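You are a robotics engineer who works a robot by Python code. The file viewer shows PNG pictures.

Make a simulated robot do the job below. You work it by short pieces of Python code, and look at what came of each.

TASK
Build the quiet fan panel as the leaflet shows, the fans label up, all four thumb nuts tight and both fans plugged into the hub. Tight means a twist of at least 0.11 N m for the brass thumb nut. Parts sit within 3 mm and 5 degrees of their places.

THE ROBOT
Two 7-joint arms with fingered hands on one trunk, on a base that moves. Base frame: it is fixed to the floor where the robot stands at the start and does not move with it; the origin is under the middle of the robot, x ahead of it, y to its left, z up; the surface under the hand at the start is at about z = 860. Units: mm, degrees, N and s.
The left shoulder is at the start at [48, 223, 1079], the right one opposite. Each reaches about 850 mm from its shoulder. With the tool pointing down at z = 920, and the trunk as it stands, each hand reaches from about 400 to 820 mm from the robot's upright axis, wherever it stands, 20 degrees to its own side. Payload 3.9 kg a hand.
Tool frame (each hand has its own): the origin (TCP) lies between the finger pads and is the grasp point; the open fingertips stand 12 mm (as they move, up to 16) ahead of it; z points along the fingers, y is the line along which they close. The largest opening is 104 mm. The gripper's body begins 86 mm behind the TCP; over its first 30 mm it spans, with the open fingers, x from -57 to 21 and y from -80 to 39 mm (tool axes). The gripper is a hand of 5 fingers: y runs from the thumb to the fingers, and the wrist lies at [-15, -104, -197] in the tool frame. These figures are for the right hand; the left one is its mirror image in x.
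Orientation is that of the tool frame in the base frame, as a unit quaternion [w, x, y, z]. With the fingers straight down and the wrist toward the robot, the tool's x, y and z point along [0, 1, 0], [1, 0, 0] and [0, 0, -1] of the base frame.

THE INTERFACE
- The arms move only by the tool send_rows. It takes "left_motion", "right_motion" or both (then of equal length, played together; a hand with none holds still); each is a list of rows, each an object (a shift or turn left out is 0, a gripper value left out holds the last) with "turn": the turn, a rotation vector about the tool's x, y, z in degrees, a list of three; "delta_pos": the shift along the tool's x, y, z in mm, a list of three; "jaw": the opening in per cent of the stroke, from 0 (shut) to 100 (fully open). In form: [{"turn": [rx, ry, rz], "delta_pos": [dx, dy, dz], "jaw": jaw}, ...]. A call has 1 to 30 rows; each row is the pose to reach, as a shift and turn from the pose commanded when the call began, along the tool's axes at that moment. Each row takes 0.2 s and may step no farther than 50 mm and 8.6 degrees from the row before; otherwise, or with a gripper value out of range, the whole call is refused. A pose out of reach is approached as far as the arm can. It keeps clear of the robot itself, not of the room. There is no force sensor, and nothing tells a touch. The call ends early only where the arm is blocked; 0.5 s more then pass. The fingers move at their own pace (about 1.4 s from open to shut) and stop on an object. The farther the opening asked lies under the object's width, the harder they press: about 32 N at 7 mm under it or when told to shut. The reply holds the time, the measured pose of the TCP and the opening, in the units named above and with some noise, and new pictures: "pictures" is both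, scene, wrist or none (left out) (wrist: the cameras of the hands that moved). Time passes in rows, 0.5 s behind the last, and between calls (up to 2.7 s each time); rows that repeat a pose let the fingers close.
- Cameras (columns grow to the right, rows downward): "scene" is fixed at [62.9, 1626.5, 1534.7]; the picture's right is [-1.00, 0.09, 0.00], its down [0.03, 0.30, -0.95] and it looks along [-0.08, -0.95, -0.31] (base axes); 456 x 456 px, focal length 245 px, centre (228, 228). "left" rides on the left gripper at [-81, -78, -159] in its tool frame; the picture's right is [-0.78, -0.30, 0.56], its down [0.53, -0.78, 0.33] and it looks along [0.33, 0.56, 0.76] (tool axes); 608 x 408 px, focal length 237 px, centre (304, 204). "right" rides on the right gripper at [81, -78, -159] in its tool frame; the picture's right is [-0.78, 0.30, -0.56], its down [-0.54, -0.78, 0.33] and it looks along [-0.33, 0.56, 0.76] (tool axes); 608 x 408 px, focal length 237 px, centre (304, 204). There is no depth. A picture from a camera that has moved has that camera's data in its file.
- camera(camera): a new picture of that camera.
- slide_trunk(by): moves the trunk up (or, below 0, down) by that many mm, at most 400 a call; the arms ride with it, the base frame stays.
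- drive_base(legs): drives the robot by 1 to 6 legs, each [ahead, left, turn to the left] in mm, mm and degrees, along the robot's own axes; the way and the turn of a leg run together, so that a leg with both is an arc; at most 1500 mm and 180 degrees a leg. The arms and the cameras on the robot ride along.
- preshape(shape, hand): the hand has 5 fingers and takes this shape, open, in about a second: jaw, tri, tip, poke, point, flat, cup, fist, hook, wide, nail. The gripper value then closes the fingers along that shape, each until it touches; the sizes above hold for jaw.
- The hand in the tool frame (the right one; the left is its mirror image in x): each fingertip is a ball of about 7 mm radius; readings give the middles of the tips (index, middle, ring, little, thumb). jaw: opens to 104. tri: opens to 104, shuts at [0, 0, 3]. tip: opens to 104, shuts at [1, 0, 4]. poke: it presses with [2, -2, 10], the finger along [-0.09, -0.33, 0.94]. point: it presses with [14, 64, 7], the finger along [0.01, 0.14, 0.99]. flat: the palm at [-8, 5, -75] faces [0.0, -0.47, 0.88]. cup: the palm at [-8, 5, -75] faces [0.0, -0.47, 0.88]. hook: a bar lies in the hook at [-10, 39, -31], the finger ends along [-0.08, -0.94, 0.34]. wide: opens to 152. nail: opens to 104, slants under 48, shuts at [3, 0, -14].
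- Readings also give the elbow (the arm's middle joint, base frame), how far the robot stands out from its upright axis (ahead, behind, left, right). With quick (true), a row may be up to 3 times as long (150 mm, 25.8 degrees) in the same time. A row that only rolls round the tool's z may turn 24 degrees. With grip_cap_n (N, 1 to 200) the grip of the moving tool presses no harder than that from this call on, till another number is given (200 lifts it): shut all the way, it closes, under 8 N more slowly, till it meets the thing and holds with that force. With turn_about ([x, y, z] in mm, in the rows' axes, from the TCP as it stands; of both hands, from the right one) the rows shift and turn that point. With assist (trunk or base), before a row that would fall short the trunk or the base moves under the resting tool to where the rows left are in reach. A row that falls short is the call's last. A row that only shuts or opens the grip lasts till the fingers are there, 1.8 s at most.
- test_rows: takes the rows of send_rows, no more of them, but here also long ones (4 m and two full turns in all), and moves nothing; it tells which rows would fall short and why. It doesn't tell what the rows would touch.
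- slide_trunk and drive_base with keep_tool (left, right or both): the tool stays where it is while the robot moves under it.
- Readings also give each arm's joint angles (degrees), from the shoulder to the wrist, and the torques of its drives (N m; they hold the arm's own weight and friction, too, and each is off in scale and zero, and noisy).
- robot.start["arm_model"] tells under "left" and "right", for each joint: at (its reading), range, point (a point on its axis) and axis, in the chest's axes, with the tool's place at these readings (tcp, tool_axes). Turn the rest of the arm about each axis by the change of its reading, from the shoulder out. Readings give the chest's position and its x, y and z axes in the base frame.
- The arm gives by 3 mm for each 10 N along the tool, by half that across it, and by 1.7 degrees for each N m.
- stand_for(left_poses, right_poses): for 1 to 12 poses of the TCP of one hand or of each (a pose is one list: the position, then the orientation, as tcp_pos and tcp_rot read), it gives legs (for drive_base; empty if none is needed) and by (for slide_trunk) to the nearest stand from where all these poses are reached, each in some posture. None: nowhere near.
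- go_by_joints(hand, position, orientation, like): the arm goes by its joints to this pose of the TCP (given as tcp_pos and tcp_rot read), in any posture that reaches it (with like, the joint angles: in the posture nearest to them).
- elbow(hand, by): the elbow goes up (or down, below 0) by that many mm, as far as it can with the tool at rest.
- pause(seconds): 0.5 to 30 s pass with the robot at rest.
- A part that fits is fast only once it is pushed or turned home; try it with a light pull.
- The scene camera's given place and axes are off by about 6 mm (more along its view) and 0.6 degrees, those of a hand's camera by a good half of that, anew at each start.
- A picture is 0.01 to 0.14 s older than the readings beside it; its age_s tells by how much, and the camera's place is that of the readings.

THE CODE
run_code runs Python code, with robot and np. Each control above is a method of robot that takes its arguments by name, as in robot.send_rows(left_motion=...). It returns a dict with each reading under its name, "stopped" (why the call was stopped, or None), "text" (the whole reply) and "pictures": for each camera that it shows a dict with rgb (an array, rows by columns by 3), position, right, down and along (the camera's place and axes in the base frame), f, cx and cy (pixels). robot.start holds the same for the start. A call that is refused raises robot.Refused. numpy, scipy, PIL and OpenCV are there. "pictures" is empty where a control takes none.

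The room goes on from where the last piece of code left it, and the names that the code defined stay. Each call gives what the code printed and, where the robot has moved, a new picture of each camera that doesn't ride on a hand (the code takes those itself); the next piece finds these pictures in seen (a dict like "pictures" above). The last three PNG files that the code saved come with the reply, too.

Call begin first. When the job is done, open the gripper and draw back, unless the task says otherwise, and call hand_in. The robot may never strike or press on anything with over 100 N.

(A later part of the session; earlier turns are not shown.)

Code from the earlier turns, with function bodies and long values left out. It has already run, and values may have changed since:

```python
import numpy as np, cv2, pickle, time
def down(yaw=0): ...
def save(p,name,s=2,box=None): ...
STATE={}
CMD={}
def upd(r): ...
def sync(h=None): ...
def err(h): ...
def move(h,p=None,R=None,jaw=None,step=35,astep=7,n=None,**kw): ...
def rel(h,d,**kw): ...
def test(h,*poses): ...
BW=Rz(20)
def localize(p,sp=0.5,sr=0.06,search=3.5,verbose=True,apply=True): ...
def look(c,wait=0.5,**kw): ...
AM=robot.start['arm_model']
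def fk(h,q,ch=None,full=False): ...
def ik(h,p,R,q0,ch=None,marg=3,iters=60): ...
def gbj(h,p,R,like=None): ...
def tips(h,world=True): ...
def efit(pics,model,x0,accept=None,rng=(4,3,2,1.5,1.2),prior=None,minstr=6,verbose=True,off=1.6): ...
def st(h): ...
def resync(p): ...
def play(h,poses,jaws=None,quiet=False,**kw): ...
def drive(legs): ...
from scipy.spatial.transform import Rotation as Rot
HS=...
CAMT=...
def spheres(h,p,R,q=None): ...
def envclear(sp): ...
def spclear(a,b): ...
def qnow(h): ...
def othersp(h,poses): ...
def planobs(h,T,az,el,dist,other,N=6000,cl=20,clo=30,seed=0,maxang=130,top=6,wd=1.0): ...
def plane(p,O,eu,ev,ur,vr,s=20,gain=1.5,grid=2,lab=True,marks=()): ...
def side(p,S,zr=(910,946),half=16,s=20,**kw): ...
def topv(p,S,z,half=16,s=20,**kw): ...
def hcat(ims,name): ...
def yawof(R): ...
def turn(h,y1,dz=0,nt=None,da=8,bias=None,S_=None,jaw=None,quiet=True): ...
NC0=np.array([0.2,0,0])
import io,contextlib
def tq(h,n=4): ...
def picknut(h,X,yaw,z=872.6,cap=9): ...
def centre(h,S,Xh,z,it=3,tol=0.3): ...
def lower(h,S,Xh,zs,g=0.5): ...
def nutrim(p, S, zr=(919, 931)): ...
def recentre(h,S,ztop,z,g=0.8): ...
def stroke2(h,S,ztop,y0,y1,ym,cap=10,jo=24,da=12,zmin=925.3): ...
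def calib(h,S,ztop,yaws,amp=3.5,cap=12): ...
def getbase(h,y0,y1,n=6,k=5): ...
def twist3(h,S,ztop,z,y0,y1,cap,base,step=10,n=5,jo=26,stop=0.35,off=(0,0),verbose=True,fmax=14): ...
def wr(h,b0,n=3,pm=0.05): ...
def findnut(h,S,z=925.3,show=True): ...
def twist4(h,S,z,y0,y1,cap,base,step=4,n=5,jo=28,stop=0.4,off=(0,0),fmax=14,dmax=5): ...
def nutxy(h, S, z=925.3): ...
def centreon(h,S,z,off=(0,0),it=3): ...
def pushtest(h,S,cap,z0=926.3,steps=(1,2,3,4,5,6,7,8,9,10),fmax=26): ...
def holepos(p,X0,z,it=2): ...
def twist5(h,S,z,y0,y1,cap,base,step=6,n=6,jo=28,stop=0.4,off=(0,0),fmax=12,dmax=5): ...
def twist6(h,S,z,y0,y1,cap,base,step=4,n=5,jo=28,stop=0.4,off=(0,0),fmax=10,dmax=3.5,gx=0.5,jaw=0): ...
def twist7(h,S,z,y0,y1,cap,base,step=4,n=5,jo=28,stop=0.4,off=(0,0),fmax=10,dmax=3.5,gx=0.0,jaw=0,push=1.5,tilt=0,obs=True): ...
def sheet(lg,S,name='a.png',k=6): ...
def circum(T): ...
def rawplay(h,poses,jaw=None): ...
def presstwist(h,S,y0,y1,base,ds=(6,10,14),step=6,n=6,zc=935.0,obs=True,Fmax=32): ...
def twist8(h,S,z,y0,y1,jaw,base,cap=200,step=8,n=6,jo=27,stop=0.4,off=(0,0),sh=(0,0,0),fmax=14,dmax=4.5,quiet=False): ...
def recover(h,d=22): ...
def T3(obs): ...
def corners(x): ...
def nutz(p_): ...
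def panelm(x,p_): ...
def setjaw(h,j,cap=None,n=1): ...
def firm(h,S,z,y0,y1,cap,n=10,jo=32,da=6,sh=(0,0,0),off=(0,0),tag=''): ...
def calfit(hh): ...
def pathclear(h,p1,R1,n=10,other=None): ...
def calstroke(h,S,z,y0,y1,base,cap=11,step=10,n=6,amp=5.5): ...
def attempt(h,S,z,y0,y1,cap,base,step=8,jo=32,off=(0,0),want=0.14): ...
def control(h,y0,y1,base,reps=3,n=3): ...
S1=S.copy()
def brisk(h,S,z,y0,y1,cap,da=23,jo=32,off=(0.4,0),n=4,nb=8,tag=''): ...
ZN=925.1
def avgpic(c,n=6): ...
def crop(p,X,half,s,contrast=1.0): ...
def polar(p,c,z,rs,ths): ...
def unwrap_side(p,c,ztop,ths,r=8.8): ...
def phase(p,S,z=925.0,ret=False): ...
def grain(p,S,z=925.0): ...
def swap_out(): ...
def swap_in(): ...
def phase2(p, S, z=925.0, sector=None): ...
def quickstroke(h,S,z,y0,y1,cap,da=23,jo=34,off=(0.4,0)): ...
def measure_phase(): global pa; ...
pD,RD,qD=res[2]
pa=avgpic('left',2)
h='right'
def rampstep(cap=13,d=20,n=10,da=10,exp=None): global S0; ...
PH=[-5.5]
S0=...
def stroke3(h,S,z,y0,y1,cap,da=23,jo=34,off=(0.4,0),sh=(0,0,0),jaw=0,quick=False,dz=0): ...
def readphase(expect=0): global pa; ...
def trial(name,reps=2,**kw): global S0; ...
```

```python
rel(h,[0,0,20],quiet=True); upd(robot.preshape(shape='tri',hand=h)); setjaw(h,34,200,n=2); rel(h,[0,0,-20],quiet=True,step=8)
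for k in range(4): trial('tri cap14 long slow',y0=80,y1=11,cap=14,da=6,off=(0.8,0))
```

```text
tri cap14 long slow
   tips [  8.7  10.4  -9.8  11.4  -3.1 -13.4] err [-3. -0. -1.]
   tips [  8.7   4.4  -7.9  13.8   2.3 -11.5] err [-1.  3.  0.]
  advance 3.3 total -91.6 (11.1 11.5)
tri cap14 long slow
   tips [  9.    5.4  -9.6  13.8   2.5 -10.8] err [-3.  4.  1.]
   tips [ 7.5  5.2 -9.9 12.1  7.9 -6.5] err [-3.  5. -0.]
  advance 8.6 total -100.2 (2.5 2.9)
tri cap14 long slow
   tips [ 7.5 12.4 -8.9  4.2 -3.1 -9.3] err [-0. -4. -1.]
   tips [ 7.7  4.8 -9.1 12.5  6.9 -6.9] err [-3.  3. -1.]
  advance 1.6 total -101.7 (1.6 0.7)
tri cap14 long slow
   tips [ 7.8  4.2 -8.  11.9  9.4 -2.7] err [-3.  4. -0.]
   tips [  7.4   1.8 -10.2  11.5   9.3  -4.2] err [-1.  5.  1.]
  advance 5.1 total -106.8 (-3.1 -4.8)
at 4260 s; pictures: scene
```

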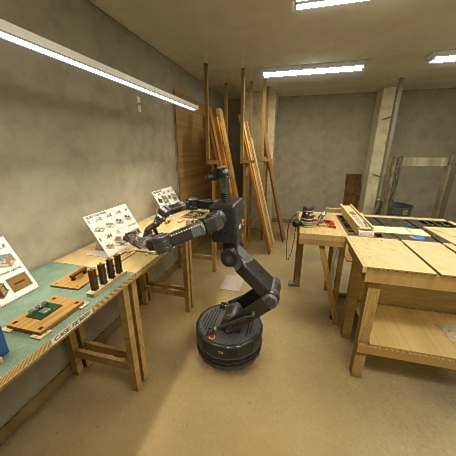

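```python
rel(h,[0,0,35],quiet=True)
move('left',pD+[0,15,60],RD,quiet=True)
a_,b_=pathclear('left',[450,390,1030],down(-35)); assert a_>15 and b_>15
move('left',[450,390,1030],down(-35),quiet=True,astep=7)
def ownphase(h,S,y):
    if abs(yawof(CMD[h][1])-y)>0.5: turn(h,y,nt=NC0,da=20)
    c=CMD[h][0].copy(); R_=CMD[h][1]; acc=0
    for d in ((0,0,4),(0.4,0.5,4.5),(-0.5,0.3,5)):
        rawplay(h,[(c+d,R_)],jaw=58); p=look(h,wait=0.5 if d[0]==0 else 0,verbose=False); f=phase2(p,S); acc+=f[1]*np.exp(14j*np.radians(f[0]))
    rawplay(h,[(c,R_)],jaw=34)
    return np.degrees(np.angle(acc))/14,abs(acc)/3
def tighten(h,S,y0,y1,batches,reps=2):
    f=ownphase(h,S,y0); print('phase %.1f q %.2f'%f); last=f[0]; tot=0
    for b in range(batches):
        for k in range(reps): S=stroke3(h,S,925.0,y0,y1,14,da=6,off=(0.6,0))
        f=ownphase(h,S,y0); d=-((f[0]-last+8+12.857)%25.714-12.857-8); last=f[0]; tot+=d; print('advance %.1f total %.1f q %.2f'%(d,tot,f[1]))
    return S
def goto(h,S,y=35):
    move(h,[S[0],S[1],962],down(y),quiet=True); centreon(h,S,944,it=2)
    p=look(h,verbose=False); S1=holepos(p,S,ZN)[:2]; print('nut at',S1.round(1)); assert np.linalg.norm(S1-S)<2.8
    centreon(h,S1,925.2); return S1
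ZN=925.0
S1=goto(h,S1)
S1=tighten(h,S1,72,3,6)
```

```text
path env 58 other 31 ok True
nut at [505.6  60.5]
phase 9.9 q 0.08
   tips [ 10.2  12.5  -9.1   5.2  -2.1 -10.9] err [-1. -2. -1.]
   tips [ 9.8  4.5 -8.6  9.9  9.7 -2.3] err [-1.  3. -0.]
advance 0.3 total 0.3 q 0.06
   tips [  9.6   9.6  -9.5  10.5  -3.6 -12.1] err [-1. -1. -1.]
   tips [  9.4  12.1 -10.2   1.9  -3.1 -10.4] err [-1. -4. -0.]
advance 8.6 total 8.9 q 0.05
   tips [ 8.   4.1 -9.1 12.   5.6 -8.2] err [-1.  3.  0.]
   tips [  8.9  12.8  -8.5   6.2  -1.  -11.7] err [-1. -2. -2.]
advance 2.2 total 11.0 q 0.07
   tips [ 8.2  5.9 -9.4 11.2  7.7 -0.9] err [ 0.  2. -0.]
   tips [ 8.7  3.4 -8.  12.9  6.6 -6.8] err [-2.  4. -1.]
advance -0.1 total 10.9 q 0.06
   tips [  9.9  11.4  -8.9   1.7  -2.6 -11.8] err [-0. -4. -2.]
   tips [  9.3  12.8  -9.1   9.8  -0.3 -12.4] err [-2. -3. -2.]
advance 1.4 total 12.3 q 0.04
   tips [  9.5  12.4  -9.2  10.8  -1.7 -13.5] err [-0. -1. -2.]
   tips [ 10.   10.8  -9.4   5.1  -3.7 -12.1] err [-0. -5. -0.]
advance 0.3 total 12.5 q 0.07
at 4416 s; pictures: scene
```

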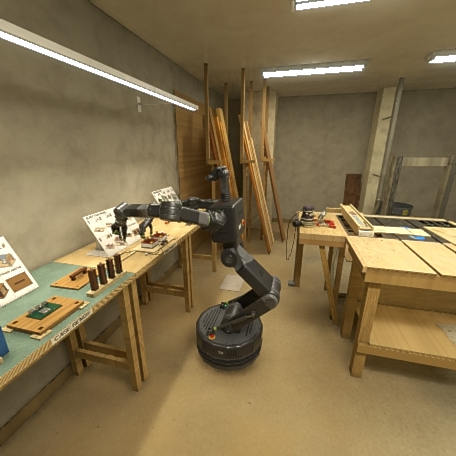

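```python
rel(h,[0,0,35],quiet=True)
S3=goto(h,np.array([505.8,-71.2]))
S3=tighten(h,S3,80,11,7)
```

```text
nut at [505.4 -69.7]
phase 12.1 q 0.07
   tips [ 8.1  3.1 -8.5 12.7  7.4 -7.1] err [-2.  3. -1.]
   tips [  9.5  12.7  -9.5   6.3  -2.1 -11.5] err [-2. -3. -1.]
advance 5.4 total 5.4 q 0.08
   tips [ 8.3  2.6 -7.9 12.   7.5 -5.8] err [-3.  3. -1.]
   tips [  9.2  11.5  -8.6   8.7  -2.9 -13.4] err [-2. -2. -0.]
advance 0.8 total 6.1 q 0.07
   tips [  8.4  12.7  -8.8   4.1  -3.8 -11.2] err [-0. -5. -0.]
   tips [ 8.5  2.8 -8.7 11.5  7.1 -8.3] err [-1.  2.  0.]
advance 3.4 total 9.5 q 0.06
   tips [ 7.5  5.1 -9.2 10.8  8.3 -0.8] err [-1.  4.  1.]
   tips [  8.7   6.2 -10.   11.6   5.8  -9.6] err [-3.  3.  0.]
advance -1.3 total 8.2 q 0.06
   tips [ 7.2  2.3 -9.9 11.7  9.  -2.9] err [-2.  5.  0.]
   tips [ 10.5   8.6 -10.1   9.3   4.3 -11.1] err [-2. -0.  0.]
advance 0.1 total 8.2 q 0.08
   tips [  9.7  10.3  -9.7   9.3  -0.5 -13.7] err [-3. -2. -0.]
   tips [ 7.8  1.8 -9.2 13.2  8.5 -5.4] err [-4.  5.  1.]
advance 3.2 total 11.4 q 0.06
   tips [ 8.   4.8 -9.1 11.5  6.9 -7.2] err [-1.  5. -0.]
   tips [ 8.3  5.1 -8.9  9.7 10.4  0.5] err [-0.  2. -0.]
advance -0.4 total 11.1 q 0.07
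at 4594 s; pictures: scene
```

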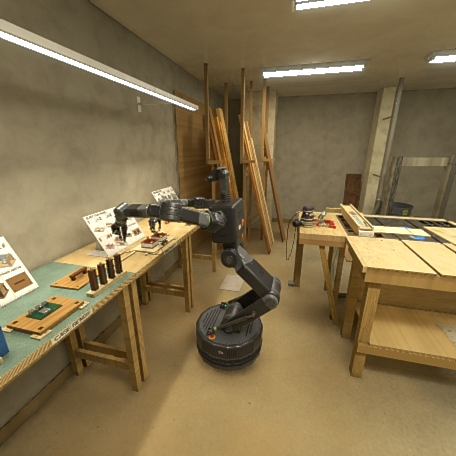

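```python
rel(h,[0,0,35],quiet=True)
S2=goto(h,np.array([423.2,11.8]))
S2=tighten(h,S2,90,21,3)
rel(h,[0,0,35],quiet=True)
S0=goto(h,np.array([423.5,143.3]))
S0=tighten(h,S0,80,11,5)
```

```text
nut at [423.1  11.3]
phase -1.4 q 0.08
   tips [ 7.   4.  -7.7 12.1  8.9 -3.1] err [-3.  4. -1.]
   tips [  8.   11.5  -9.1   4.8  -2.9 -10.8] err [-1. -3. -0.]
advance 2.0 total 2.0 q 0.07
   tips [  9.3  11.5 -10.6   8.8   0.  -13.2] err [-3. -2. -1.]
   tips [  8.8  11.3  -9.    5.   -2.4 -10. ] err [-0. -6. -1.]
advance 0.9 total 2.9 q 0.08
   tips [  8.2  12.4  -8.5   4.3  -2.8 -11.9] err [ 1. -5. -2.]
   tips [  9.2  11.3  -9.1   6.2  -4.2 -11. ] err [ 0. -3. -2.]
advance 2.0 total 4.9 q 0.09
nut at [423.3 144.4]
phase -3.6 q 0.05
   tips [  8.1  12.2  -9.4   4.   -3.  -11.5] err [-2. -3. -0.]
   tips [  8.2  13.4  -9.2   6.7  -4.4 -10.1] err [-3. -4. -1.]
advance -1.6 total -1.6 q 0.06
   tips [ 8.3  3.9 -9.2 12.   9.  -3.8] err [-2.  2.  0.]
   tips [  8.1   4.2 -10.7  11.9   5.   -9.2] err [-2.  5. -1.]
advance 4.5 total 2.9 q 0.04
   tips [ 10.3  13.5  -8.8   6.1  -4.2 -11.1] err [-2. -3. -1.]
   tips [  9.7  11.3  -8.6   5.8  -3.7 -11.4] err [-1. -5. -3.]
advance -1.2 total 1.8 q 0.04
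   tips [  8.5   7.2 -10.5  11.    6.   -9.9] err [-3.  1. -1.]
   tips [  9.2  10.6  -8.5   6.7  -3.6 -11.2] err [-2. -3. -2.]
advance -1.9 total -0.2 q 0.05
   tips [ 7.8  3.9 -9.6 11.6  9.  -2.5] err [-2.  4.  0.]
   tips [  9.5   3.7  -7.4  13.5   6.3 -11.2] err [-3.  4. -0.]
advance 2.9 total 2.8 q 0.04
at 4803 s; pictures: scene
```

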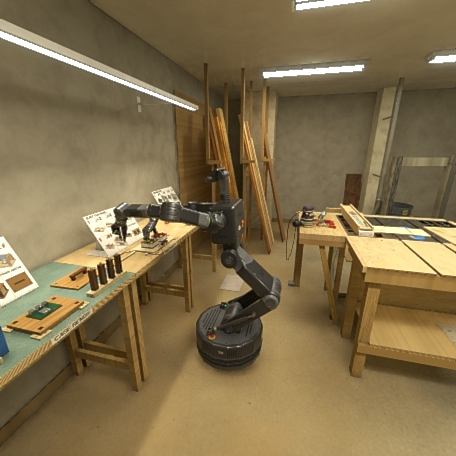

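```python
ms=[]
for cap in (16,18,18,20):
    S0,mz,clean,m=brisk(h,S0,925.0,80,34,cap,n=6,nb=8); ms.append(mz)
print(np.mean(ms))
rel(h,[0,0,35],quiet=True)
move(h,[500,-140,975],down(10),quiet=True)
move('left',[470,260,985],down(-25),quiet=True)
pr=look('right'); pl=look('left')
xp=efit([pl,pr],panelm,[465,36,872.3,0,0,0,318,178],rng=(2.5,2,1.5,1.2),minstr=3)
save(pr,'r.png'); save(pl,'l.png')
```

```text
cap 16 Mz -0.064 [-0.11 -0.02 -0.11 -0.03 -0.06 -0.05] F [ 1. -1. -1.] clean [  9.7  10.5  -8.1  12.9  -4.1 -12.2] thumb later [ -0.9 -12.9]
 cap 18 Mz -0.141 [-0.07 -0.19 -0.13 -0.16 -0.14 -0.16] F [ 1. -1. -0.] clean [  9.5   9.6  -9.9  11.1  -4.2 -12.4] thumb later [ -0.2 -12.3]
 cap 18 Mz -0.096 [-0.13 -0.02 -0.09 -0.04 -0.1  -0.19] F [-12.  -2.  -1.] OFF [ 8.2  3.5 -9.3 14.2  4.3 -6.9] thumb later [ 4.6 -5.8]
 cap 20 Mz -0.042 [ 0.05 -0.02 -0.02 -0.03 -0.08 -0.15] F [ 0.  2. -2.] clean [ 10.5   7.7  -9.9  10.8  -5.6 -12.4] thumb later [ -1.  -11.2]
-0.08593606295878456
pic 1597 loc 97 / 106 med 0.1 corr [ 0.32  0.18 -0.05  0.02 -0.07 -0.01]
pic 1598 loc 168 / 176 med 0.09 corr [ 0.16 -0.44 -0.21  0.05  0.08 -0.05]
fit [464.5   35.96 872.61   0.03   0.14  -0.3  317.73 178.01] n [132, 120] med 0.06 inl 0.96 sd [0.15 0.06 0.37 0.06 0.18 0.02 0.1  0.31]
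at 4873 s; pictures: scene, r.png, l.png
```

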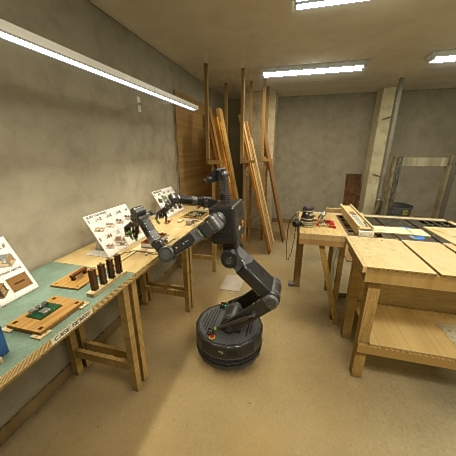

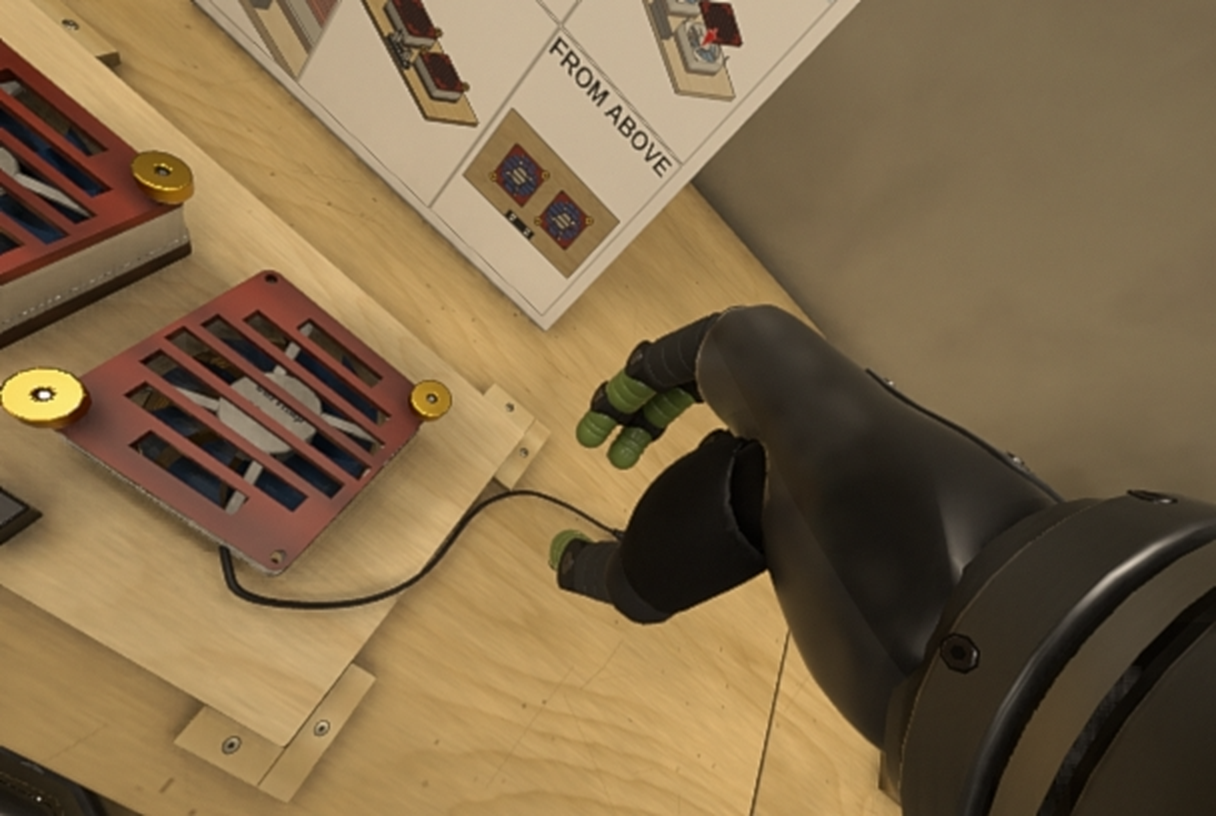

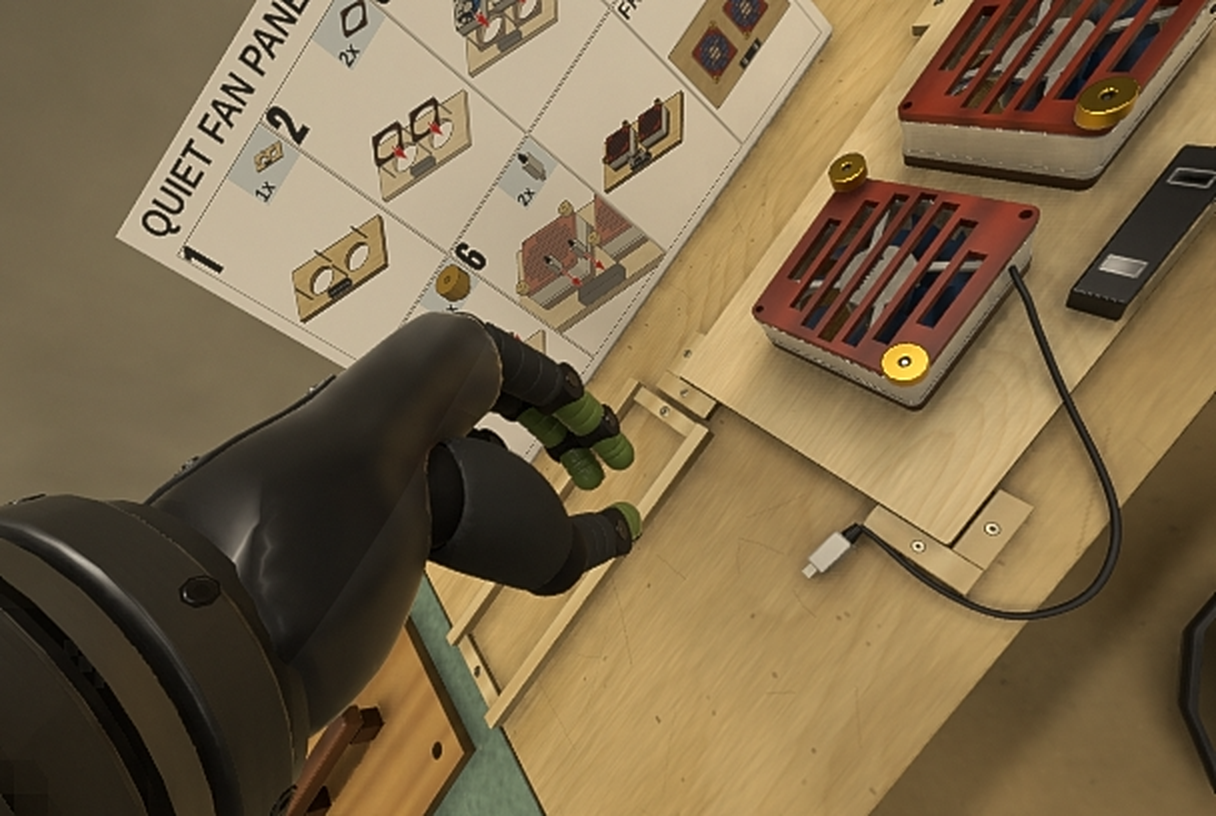

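```python
def closeup(h,T,az,el,dist,seed=0,maxang=70,cl=15,N=40000,pick=0,via=60):
    o='left' if h=='right' else 'right'
    oth=spheres(o,*CMD[o],qnow(o))
    with contextlib.redirect_stdout(io.StringIO()) as f: res=planobs(h,T,az,el,dist,oth,N=N,cl=cl,clo=30,maxang=maxang,top=8,seed=seed,wd=0.5)
    for k,(p_,R_,q_) in enumerate(res):
        with contextlib.redirect_stdout(io.StringIO()): a_,b_=pathclear(h,p_+[0,0,via],R_)
        if a_>12 and b_>20:
            print(f.getvalue().splitlines()[k]); move(h,p_+[0,0,via],R_,quiet=True,astep=7); move(h,p_,R_,quiet=True,step=15)
            pic=avgpic(h,2); move(h,p_+[0,0,via],R_,quiet=True); return pic
    print('none',f.getvalue())
C1=closeup('left',[413,232,867],(120,200),(30,55),(85,110),seed=1)
C2=closeup('left',[387.5,58,888],(100,200),(55,80),(85,110),seed=2)
hcat([crop(C1,[413,232,867],60,6),crop(C2,[387.5,58,888],60,6)],'a.png'); save(C2,'l.png')
```

```text
0 p [548. 244. 917.] z [ 0.77  0.13 -0.62] D 86 az 183 el 46 uv 229 92 ang 55 q [  31.   26.   -8.  100. -139.   44.  131.] cl 24 278 elb [ 88. 362. 860.]
none 0 cands

Traceback (most recent call last):
  File "code216", line 13, in <module>
    hcat([crop(C1,[413,232,867],60,6),crop(C2,[387.5,58,888],60,6)],'a.png'); save(C2,'l.png')
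                                      ~~~~^^^^^^^^^^^^^^^^^^^^^^^^
  File "code196", line 12, in crop
    uv=np.array(proj(p,np.array([X],float)))[0]; M=np.array([[s,0,-(uv[0]-half)*s],[0,s,-(uv[1]-half)*s]],np.float32)
                ~~~~^^^^^^^^^^^^^^^^^^^^^^^
TypeError: 'NoneType' object is not subscriptable
at 4879 s; pictures: scene
```

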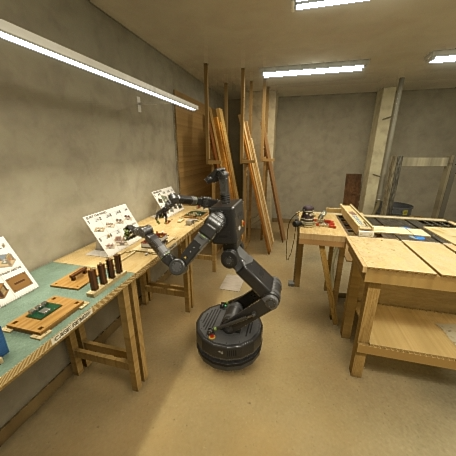

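```python
import inspect
hcat([crop(C1,[413,232,867],60,6)],'a.png')
print(st('left')); print(st('right'))
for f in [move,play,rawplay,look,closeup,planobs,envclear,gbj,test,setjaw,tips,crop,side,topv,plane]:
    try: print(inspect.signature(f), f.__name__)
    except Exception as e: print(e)
```

```text
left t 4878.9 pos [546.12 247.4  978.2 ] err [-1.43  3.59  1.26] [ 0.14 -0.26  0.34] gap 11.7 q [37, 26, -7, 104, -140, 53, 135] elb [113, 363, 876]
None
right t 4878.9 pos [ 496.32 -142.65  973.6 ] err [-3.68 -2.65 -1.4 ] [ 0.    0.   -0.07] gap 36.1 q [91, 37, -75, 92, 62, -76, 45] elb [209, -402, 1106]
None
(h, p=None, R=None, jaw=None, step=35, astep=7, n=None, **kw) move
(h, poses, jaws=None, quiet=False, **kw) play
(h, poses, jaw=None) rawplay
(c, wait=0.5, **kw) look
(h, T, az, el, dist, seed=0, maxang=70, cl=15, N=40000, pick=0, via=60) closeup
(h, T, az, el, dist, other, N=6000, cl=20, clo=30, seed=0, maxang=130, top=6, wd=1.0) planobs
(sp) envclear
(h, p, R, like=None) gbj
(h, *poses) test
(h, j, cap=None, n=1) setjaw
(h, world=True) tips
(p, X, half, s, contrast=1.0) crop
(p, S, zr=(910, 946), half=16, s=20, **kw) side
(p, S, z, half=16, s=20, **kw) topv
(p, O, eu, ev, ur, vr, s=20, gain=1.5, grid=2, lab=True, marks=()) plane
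at 4879 s; pictures: a.png
```

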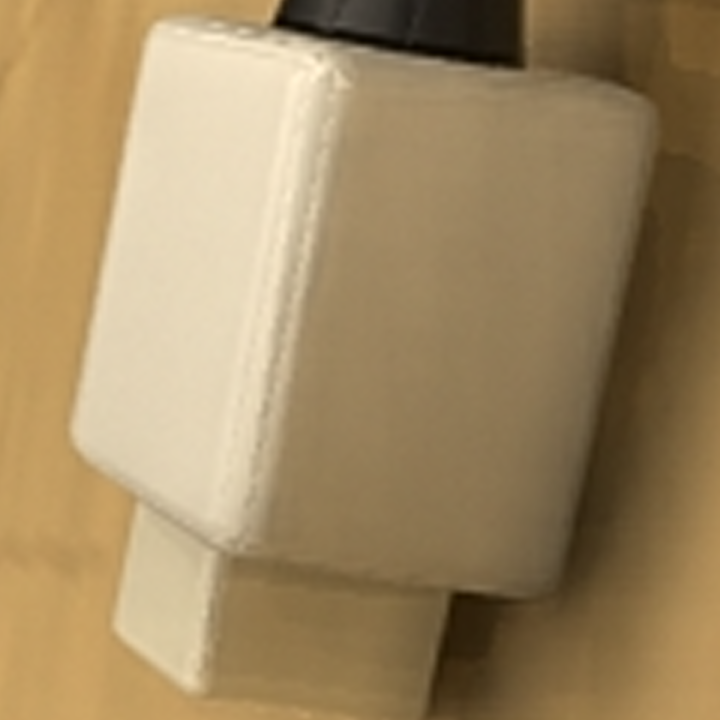

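```python
save(C1,'a.png')
print(C1['position'],C1['along'])
import inspect
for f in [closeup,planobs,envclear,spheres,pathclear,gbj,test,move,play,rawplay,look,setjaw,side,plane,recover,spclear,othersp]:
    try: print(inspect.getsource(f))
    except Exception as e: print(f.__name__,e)
```

```text
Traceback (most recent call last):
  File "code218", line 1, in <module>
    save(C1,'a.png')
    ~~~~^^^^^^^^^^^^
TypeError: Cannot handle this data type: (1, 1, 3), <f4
at 4879 s; pictures: none, as the robot has not moved
```

```python
from PIL import Image
Image.fromarray(np.clip(C1['rgb'],0,255).astype(np.uint8)).resize((1216,816),Image.BICUBIC).save('a.png')
print(C1['position'],C1['along'])
import inspect
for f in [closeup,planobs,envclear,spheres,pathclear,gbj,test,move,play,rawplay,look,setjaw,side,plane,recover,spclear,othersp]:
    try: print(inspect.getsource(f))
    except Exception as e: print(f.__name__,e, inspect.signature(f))
```

```text
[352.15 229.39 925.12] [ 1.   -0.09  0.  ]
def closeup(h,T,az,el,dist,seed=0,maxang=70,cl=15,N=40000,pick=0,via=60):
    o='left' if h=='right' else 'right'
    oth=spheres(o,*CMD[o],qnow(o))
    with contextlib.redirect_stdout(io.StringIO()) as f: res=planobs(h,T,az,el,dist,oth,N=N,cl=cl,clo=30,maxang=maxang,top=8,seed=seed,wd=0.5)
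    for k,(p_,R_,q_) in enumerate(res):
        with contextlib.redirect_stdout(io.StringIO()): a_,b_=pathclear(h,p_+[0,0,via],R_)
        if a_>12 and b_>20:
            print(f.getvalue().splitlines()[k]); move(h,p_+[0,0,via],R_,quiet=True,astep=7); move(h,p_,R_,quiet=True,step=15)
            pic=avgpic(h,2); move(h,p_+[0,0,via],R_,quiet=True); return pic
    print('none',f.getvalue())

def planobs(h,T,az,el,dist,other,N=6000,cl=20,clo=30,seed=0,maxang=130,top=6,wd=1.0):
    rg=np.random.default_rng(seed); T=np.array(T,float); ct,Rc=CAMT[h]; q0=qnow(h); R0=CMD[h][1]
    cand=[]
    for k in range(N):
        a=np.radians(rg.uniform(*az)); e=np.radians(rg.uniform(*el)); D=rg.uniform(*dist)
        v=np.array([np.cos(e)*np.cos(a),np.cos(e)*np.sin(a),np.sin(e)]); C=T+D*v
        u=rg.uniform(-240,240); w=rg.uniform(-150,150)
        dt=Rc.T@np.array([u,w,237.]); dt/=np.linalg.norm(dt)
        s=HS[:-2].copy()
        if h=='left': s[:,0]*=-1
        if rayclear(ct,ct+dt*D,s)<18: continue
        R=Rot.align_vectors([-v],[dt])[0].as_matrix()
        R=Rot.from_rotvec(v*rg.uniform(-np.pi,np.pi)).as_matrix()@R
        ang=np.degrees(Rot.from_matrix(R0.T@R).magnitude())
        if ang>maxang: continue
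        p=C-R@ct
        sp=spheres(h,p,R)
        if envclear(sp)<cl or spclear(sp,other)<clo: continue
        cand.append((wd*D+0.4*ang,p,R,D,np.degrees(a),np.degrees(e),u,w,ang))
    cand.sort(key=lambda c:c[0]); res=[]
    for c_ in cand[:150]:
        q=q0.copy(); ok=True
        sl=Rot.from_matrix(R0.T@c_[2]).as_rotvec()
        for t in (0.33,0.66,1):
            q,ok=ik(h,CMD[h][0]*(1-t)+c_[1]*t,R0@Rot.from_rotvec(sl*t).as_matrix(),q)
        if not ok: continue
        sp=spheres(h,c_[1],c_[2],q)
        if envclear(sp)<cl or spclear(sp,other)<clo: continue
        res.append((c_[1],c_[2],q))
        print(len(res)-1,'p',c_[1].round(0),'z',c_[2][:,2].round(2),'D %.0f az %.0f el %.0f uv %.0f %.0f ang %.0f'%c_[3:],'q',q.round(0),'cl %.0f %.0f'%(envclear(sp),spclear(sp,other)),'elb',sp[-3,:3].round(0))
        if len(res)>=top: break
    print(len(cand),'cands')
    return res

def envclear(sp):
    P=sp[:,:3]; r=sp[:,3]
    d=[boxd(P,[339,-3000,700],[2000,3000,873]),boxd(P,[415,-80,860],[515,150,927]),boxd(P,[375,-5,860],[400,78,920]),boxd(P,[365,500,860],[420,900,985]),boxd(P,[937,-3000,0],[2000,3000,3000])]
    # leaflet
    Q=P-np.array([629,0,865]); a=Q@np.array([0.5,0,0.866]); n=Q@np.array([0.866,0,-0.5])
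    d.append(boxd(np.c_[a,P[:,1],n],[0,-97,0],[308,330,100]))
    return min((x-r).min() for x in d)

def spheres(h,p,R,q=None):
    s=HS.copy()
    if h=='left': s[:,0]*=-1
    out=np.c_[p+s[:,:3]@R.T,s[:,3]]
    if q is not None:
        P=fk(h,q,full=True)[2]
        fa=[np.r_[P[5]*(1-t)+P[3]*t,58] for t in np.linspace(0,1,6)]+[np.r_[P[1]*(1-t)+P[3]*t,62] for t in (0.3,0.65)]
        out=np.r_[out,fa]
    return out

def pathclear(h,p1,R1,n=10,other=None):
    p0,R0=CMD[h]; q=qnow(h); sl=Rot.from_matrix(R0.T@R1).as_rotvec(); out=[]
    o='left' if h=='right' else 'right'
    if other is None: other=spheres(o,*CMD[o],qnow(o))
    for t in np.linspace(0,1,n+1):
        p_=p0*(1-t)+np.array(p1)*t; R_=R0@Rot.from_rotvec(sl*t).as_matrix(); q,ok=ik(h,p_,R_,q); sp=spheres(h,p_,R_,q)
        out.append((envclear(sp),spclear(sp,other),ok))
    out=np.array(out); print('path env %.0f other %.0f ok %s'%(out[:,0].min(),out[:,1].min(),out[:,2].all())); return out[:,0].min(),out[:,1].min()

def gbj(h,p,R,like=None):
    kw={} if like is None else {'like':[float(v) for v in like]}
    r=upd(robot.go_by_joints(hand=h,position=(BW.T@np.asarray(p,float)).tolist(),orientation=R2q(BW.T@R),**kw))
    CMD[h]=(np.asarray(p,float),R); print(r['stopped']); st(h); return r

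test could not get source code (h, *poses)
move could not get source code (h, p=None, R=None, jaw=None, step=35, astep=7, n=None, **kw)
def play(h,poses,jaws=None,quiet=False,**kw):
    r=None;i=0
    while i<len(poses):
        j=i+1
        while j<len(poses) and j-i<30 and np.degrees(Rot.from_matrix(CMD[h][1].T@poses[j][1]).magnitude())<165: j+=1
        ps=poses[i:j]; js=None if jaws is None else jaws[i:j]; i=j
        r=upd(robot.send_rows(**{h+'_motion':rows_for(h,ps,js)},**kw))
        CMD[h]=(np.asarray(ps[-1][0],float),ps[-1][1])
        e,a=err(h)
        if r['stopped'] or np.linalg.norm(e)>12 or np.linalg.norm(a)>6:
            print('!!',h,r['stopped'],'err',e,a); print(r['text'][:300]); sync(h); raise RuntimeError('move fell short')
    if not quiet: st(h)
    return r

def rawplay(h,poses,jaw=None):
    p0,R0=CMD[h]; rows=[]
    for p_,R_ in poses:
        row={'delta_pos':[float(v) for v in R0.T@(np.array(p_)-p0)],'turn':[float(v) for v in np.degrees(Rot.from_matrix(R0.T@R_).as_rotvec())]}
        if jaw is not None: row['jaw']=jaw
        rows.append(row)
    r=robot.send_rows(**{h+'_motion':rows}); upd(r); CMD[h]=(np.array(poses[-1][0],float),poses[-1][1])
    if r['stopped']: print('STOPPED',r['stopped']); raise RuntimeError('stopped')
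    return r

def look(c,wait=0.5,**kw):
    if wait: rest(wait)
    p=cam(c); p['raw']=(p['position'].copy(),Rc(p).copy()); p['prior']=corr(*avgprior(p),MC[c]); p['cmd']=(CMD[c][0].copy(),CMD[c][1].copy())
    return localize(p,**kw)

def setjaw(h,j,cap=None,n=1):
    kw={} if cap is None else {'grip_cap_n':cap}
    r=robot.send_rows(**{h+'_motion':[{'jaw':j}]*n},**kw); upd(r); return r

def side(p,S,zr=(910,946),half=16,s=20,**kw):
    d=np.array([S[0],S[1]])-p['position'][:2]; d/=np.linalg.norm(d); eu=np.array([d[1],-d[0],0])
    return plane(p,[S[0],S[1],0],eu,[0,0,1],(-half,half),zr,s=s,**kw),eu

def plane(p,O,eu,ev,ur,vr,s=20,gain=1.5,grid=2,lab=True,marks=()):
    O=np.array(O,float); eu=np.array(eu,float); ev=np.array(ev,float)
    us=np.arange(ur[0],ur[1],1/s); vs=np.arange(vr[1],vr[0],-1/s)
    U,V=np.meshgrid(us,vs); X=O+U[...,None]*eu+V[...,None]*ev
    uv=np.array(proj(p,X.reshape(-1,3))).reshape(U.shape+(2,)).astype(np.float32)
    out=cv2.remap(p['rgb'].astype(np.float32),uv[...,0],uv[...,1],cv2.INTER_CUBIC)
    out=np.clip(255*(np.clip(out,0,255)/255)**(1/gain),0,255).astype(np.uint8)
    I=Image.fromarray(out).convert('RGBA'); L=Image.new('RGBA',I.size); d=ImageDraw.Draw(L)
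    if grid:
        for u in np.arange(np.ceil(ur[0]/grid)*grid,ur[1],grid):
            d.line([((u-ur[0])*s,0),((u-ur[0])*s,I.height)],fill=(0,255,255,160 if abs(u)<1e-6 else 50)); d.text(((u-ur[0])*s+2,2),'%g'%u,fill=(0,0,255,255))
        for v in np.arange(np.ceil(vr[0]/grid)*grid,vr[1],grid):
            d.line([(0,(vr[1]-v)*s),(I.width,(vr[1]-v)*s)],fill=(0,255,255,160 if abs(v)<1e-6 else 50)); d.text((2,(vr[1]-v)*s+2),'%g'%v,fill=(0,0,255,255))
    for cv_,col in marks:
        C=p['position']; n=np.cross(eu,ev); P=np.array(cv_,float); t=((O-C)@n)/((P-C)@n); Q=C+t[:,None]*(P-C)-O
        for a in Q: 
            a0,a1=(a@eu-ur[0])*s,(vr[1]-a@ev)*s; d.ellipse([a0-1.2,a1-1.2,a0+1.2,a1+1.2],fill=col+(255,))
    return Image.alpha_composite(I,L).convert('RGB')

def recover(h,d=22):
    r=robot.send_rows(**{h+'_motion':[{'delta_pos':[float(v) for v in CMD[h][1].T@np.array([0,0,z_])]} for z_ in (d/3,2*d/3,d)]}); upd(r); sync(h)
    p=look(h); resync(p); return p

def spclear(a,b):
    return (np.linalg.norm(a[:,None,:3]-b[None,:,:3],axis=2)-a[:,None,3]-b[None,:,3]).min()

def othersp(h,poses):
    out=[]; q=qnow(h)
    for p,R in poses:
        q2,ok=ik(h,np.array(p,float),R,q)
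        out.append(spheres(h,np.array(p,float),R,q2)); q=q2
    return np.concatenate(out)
at 4879 s; pictures: a.png
```

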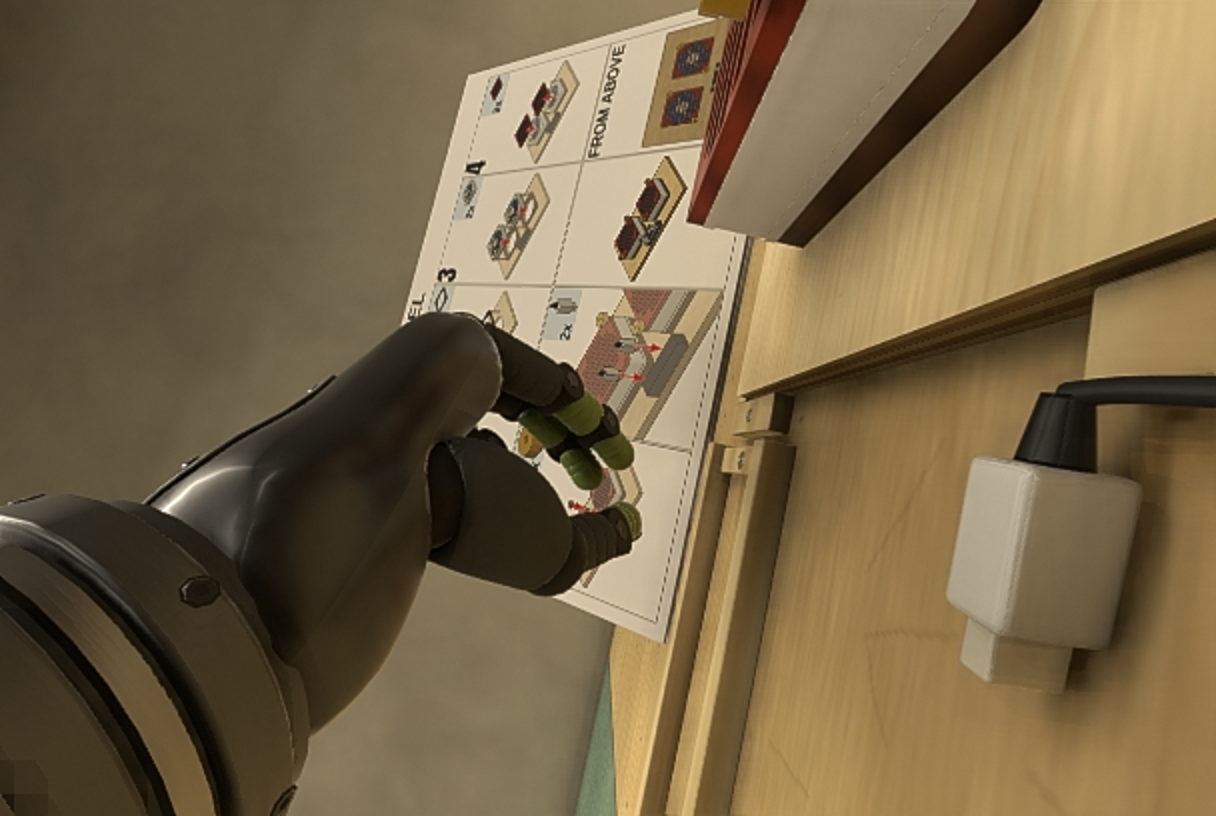

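```python
print(HS.round(0))
upd(robot.elbow(hand='left',by=200)); st('left')
upd(robot.preshape(shape='tip',hand='right'))
setjaw('right',9,cap=12)
print(tips('right',False))
setjaw('right',25)
print(tips('right',False))
print(BW, CAMT)
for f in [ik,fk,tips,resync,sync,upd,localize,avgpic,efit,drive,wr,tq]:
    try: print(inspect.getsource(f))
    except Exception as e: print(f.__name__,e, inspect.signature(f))
```

```text
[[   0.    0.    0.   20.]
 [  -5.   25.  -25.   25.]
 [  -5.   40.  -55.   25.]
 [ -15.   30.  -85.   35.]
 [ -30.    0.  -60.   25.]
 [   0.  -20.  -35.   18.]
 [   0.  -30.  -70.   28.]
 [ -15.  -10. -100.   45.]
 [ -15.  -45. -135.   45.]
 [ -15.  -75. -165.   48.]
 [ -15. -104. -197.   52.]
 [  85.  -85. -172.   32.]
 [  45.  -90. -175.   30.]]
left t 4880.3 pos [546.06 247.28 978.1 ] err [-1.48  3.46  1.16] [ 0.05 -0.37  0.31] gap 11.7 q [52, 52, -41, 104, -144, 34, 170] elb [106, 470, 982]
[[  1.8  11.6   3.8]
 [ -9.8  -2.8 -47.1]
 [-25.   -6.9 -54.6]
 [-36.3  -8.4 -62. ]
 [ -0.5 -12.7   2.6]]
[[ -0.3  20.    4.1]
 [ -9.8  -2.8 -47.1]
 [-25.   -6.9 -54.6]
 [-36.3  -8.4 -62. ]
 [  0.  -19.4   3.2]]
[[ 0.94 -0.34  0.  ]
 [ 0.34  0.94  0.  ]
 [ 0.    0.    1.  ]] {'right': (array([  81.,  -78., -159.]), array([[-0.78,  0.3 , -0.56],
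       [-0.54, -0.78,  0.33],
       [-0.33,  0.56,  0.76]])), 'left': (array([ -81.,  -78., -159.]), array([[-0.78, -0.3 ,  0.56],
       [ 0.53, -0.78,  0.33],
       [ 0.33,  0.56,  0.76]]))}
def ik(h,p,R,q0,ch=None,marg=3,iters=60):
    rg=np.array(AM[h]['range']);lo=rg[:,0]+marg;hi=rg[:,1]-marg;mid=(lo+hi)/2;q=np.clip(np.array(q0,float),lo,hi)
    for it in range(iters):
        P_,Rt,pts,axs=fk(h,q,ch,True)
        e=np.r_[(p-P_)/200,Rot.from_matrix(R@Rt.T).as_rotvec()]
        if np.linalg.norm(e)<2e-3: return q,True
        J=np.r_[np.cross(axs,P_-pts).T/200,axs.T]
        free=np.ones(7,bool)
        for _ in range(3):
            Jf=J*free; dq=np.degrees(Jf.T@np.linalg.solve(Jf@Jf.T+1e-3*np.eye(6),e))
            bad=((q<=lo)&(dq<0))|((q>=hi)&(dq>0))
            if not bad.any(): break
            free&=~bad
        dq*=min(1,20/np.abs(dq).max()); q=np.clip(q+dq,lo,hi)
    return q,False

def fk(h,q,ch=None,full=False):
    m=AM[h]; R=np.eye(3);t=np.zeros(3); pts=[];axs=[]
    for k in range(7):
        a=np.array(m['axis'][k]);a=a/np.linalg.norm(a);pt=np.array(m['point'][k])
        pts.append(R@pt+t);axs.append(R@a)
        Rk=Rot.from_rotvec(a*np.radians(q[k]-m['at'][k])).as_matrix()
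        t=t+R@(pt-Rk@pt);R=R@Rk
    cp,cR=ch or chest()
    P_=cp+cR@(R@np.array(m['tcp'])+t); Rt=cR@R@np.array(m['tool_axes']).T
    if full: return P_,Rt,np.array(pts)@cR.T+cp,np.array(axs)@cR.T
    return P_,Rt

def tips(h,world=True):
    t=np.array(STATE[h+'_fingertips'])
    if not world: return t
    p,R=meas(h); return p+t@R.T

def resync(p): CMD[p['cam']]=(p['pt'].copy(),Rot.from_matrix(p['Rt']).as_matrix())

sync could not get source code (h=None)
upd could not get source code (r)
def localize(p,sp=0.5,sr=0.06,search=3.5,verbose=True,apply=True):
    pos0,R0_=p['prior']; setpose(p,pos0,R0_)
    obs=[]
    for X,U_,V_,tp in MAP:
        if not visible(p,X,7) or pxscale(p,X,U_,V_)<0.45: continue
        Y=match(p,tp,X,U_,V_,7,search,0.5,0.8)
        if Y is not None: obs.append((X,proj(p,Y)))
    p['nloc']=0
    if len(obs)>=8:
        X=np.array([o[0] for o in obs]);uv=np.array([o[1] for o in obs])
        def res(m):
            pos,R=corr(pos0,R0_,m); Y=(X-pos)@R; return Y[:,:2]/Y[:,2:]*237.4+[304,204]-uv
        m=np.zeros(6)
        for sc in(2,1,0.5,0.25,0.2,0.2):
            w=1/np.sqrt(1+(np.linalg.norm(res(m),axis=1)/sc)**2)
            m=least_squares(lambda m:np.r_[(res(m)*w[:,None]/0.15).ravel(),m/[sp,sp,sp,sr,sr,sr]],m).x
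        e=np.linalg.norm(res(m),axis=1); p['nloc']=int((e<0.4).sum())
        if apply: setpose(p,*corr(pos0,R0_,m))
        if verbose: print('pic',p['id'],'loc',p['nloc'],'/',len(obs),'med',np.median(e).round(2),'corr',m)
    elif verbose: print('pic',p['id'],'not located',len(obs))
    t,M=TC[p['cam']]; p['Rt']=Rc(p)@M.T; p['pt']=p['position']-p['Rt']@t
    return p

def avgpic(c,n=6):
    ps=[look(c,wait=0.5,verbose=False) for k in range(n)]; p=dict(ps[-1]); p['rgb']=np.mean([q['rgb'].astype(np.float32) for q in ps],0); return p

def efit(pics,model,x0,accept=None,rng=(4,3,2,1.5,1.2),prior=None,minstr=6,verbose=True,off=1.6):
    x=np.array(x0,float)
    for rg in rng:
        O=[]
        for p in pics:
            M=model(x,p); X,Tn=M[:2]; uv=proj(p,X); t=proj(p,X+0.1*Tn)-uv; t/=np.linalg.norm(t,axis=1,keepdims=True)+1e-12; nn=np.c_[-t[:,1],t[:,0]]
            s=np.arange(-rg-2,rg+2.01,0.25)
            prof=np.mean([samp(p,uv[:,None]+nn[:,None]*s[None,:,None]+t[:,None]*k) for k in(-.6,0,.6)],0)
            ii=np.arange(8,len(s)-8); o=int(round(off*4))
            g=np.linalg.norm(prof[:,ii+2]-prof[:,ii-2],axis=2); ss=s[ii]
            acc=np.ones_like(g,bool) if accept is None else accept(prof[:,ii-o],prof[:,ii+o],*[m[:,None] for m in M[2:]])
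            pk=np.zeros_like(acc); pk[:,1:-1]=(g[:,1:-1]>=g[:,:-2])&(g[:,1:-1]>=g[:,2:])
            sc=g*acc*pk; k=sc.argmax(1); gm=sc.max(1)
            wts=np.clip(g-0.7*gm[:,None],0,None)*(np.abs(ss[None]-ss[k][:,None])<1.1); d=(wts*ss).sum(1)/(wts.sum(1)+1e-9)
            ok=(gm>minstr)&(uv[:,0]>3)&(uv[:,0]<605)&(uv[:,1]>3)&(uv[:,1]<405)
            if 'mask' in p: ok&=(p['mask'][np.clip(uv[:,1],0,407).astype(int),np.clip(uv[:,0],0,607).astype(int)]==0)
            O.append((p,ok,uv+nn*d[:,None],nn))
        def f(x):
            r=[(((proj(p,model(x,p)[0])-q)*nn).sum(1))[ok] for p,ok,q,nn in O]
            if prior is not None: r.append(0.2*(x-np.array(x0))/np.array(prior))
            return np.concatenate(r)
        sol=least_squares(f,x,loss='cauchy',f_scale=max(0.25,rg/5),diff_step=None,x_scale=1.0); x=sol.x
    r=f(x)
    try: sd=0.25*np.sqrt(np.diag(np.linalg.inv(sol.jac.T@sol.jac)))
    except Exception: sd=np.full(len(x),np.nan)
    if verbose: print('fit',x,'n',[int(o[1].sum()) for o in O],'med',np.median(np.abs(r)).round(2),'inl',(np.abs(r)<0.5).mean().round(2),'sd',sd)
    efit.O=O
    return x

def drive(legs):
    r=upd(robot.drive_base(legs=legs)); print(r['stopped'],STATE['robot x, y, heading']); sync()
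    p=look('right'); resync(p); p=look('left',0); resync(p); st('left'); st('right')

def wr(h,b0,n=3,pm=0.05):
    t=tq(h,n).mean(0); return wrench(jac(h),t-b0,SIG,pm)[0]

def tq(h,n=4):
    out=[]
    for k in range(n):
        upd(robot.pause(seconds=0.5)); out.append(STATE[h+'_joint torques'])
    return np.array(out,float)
at 4884 s; pictures: scene
```

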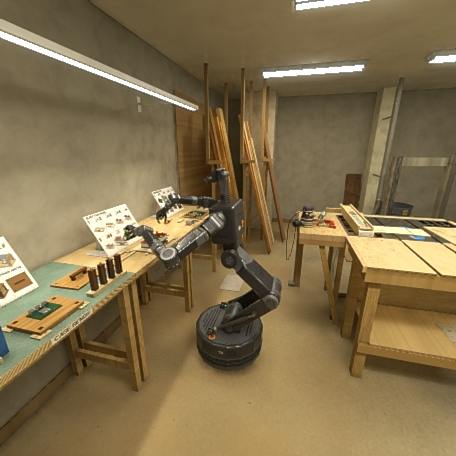

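```python
print(CMD['left'][0], STATE['robot x, y, heading'], np.array(AM['left']['range']).tolist(), np.array(AM['right']['range']).tolist())
pathclear('left',[500,260,1040],down(-10))
move('left',CMD['left'][0]+[0,0,50],CMD['left'][1])
move('left',[500,260,1040],down(-10))
pl=look('left'); pr=look('right')
save(pl,'a.png'); save(pr,'b.png')
```

```text
[547.54 243.82 976.94] [-93.5, 35.3, -20.0] [[-66.0, 170.0], [-23.0, 147.0], [-147.0, 147.0], [2.0, 144.0], [-164.0, 164.0], [-115.0, 115.0], [-172.0, 172.0]] [[-66.0, 170.0], [-23.0, 147.0], [-147.0, 147.0], [2.0, 144.0], [-164.0, 164.0], [-115.0, 115.0], [-172.0, 172.0]]
path env 84 other 198 ok False
left t 4885.3 pos [ 546.74  245.4  1027.4 ] err [-0.8   1.58  0.46] [-0.04 -0.37  0.25] gap 11.7 q [54, 48, -33, 104, -137, 43, 162] elb [116, 459, 983]
left t 4887.5 pos [ 499.02  259.85 1041.7 ] err [-0.98 -0.15  1.7 ] [-0.32 -0.03 -0.41] gap 11.7 q [68, 11, 2, 88, -163, 114, 173] elb [231, 282, 987]
pic 1601 loc 193 / 201 med 0.1 corr [-0.22 -0.28 -0.31  0.02  0.01  0.09]
pic 1602 loc 100 / 109 med 0.11 corr [ 0.64  0.16 -0.78  0.02 -0.06 -0.01]
at 4889 s; pictures: scene, a.png, b.png
```

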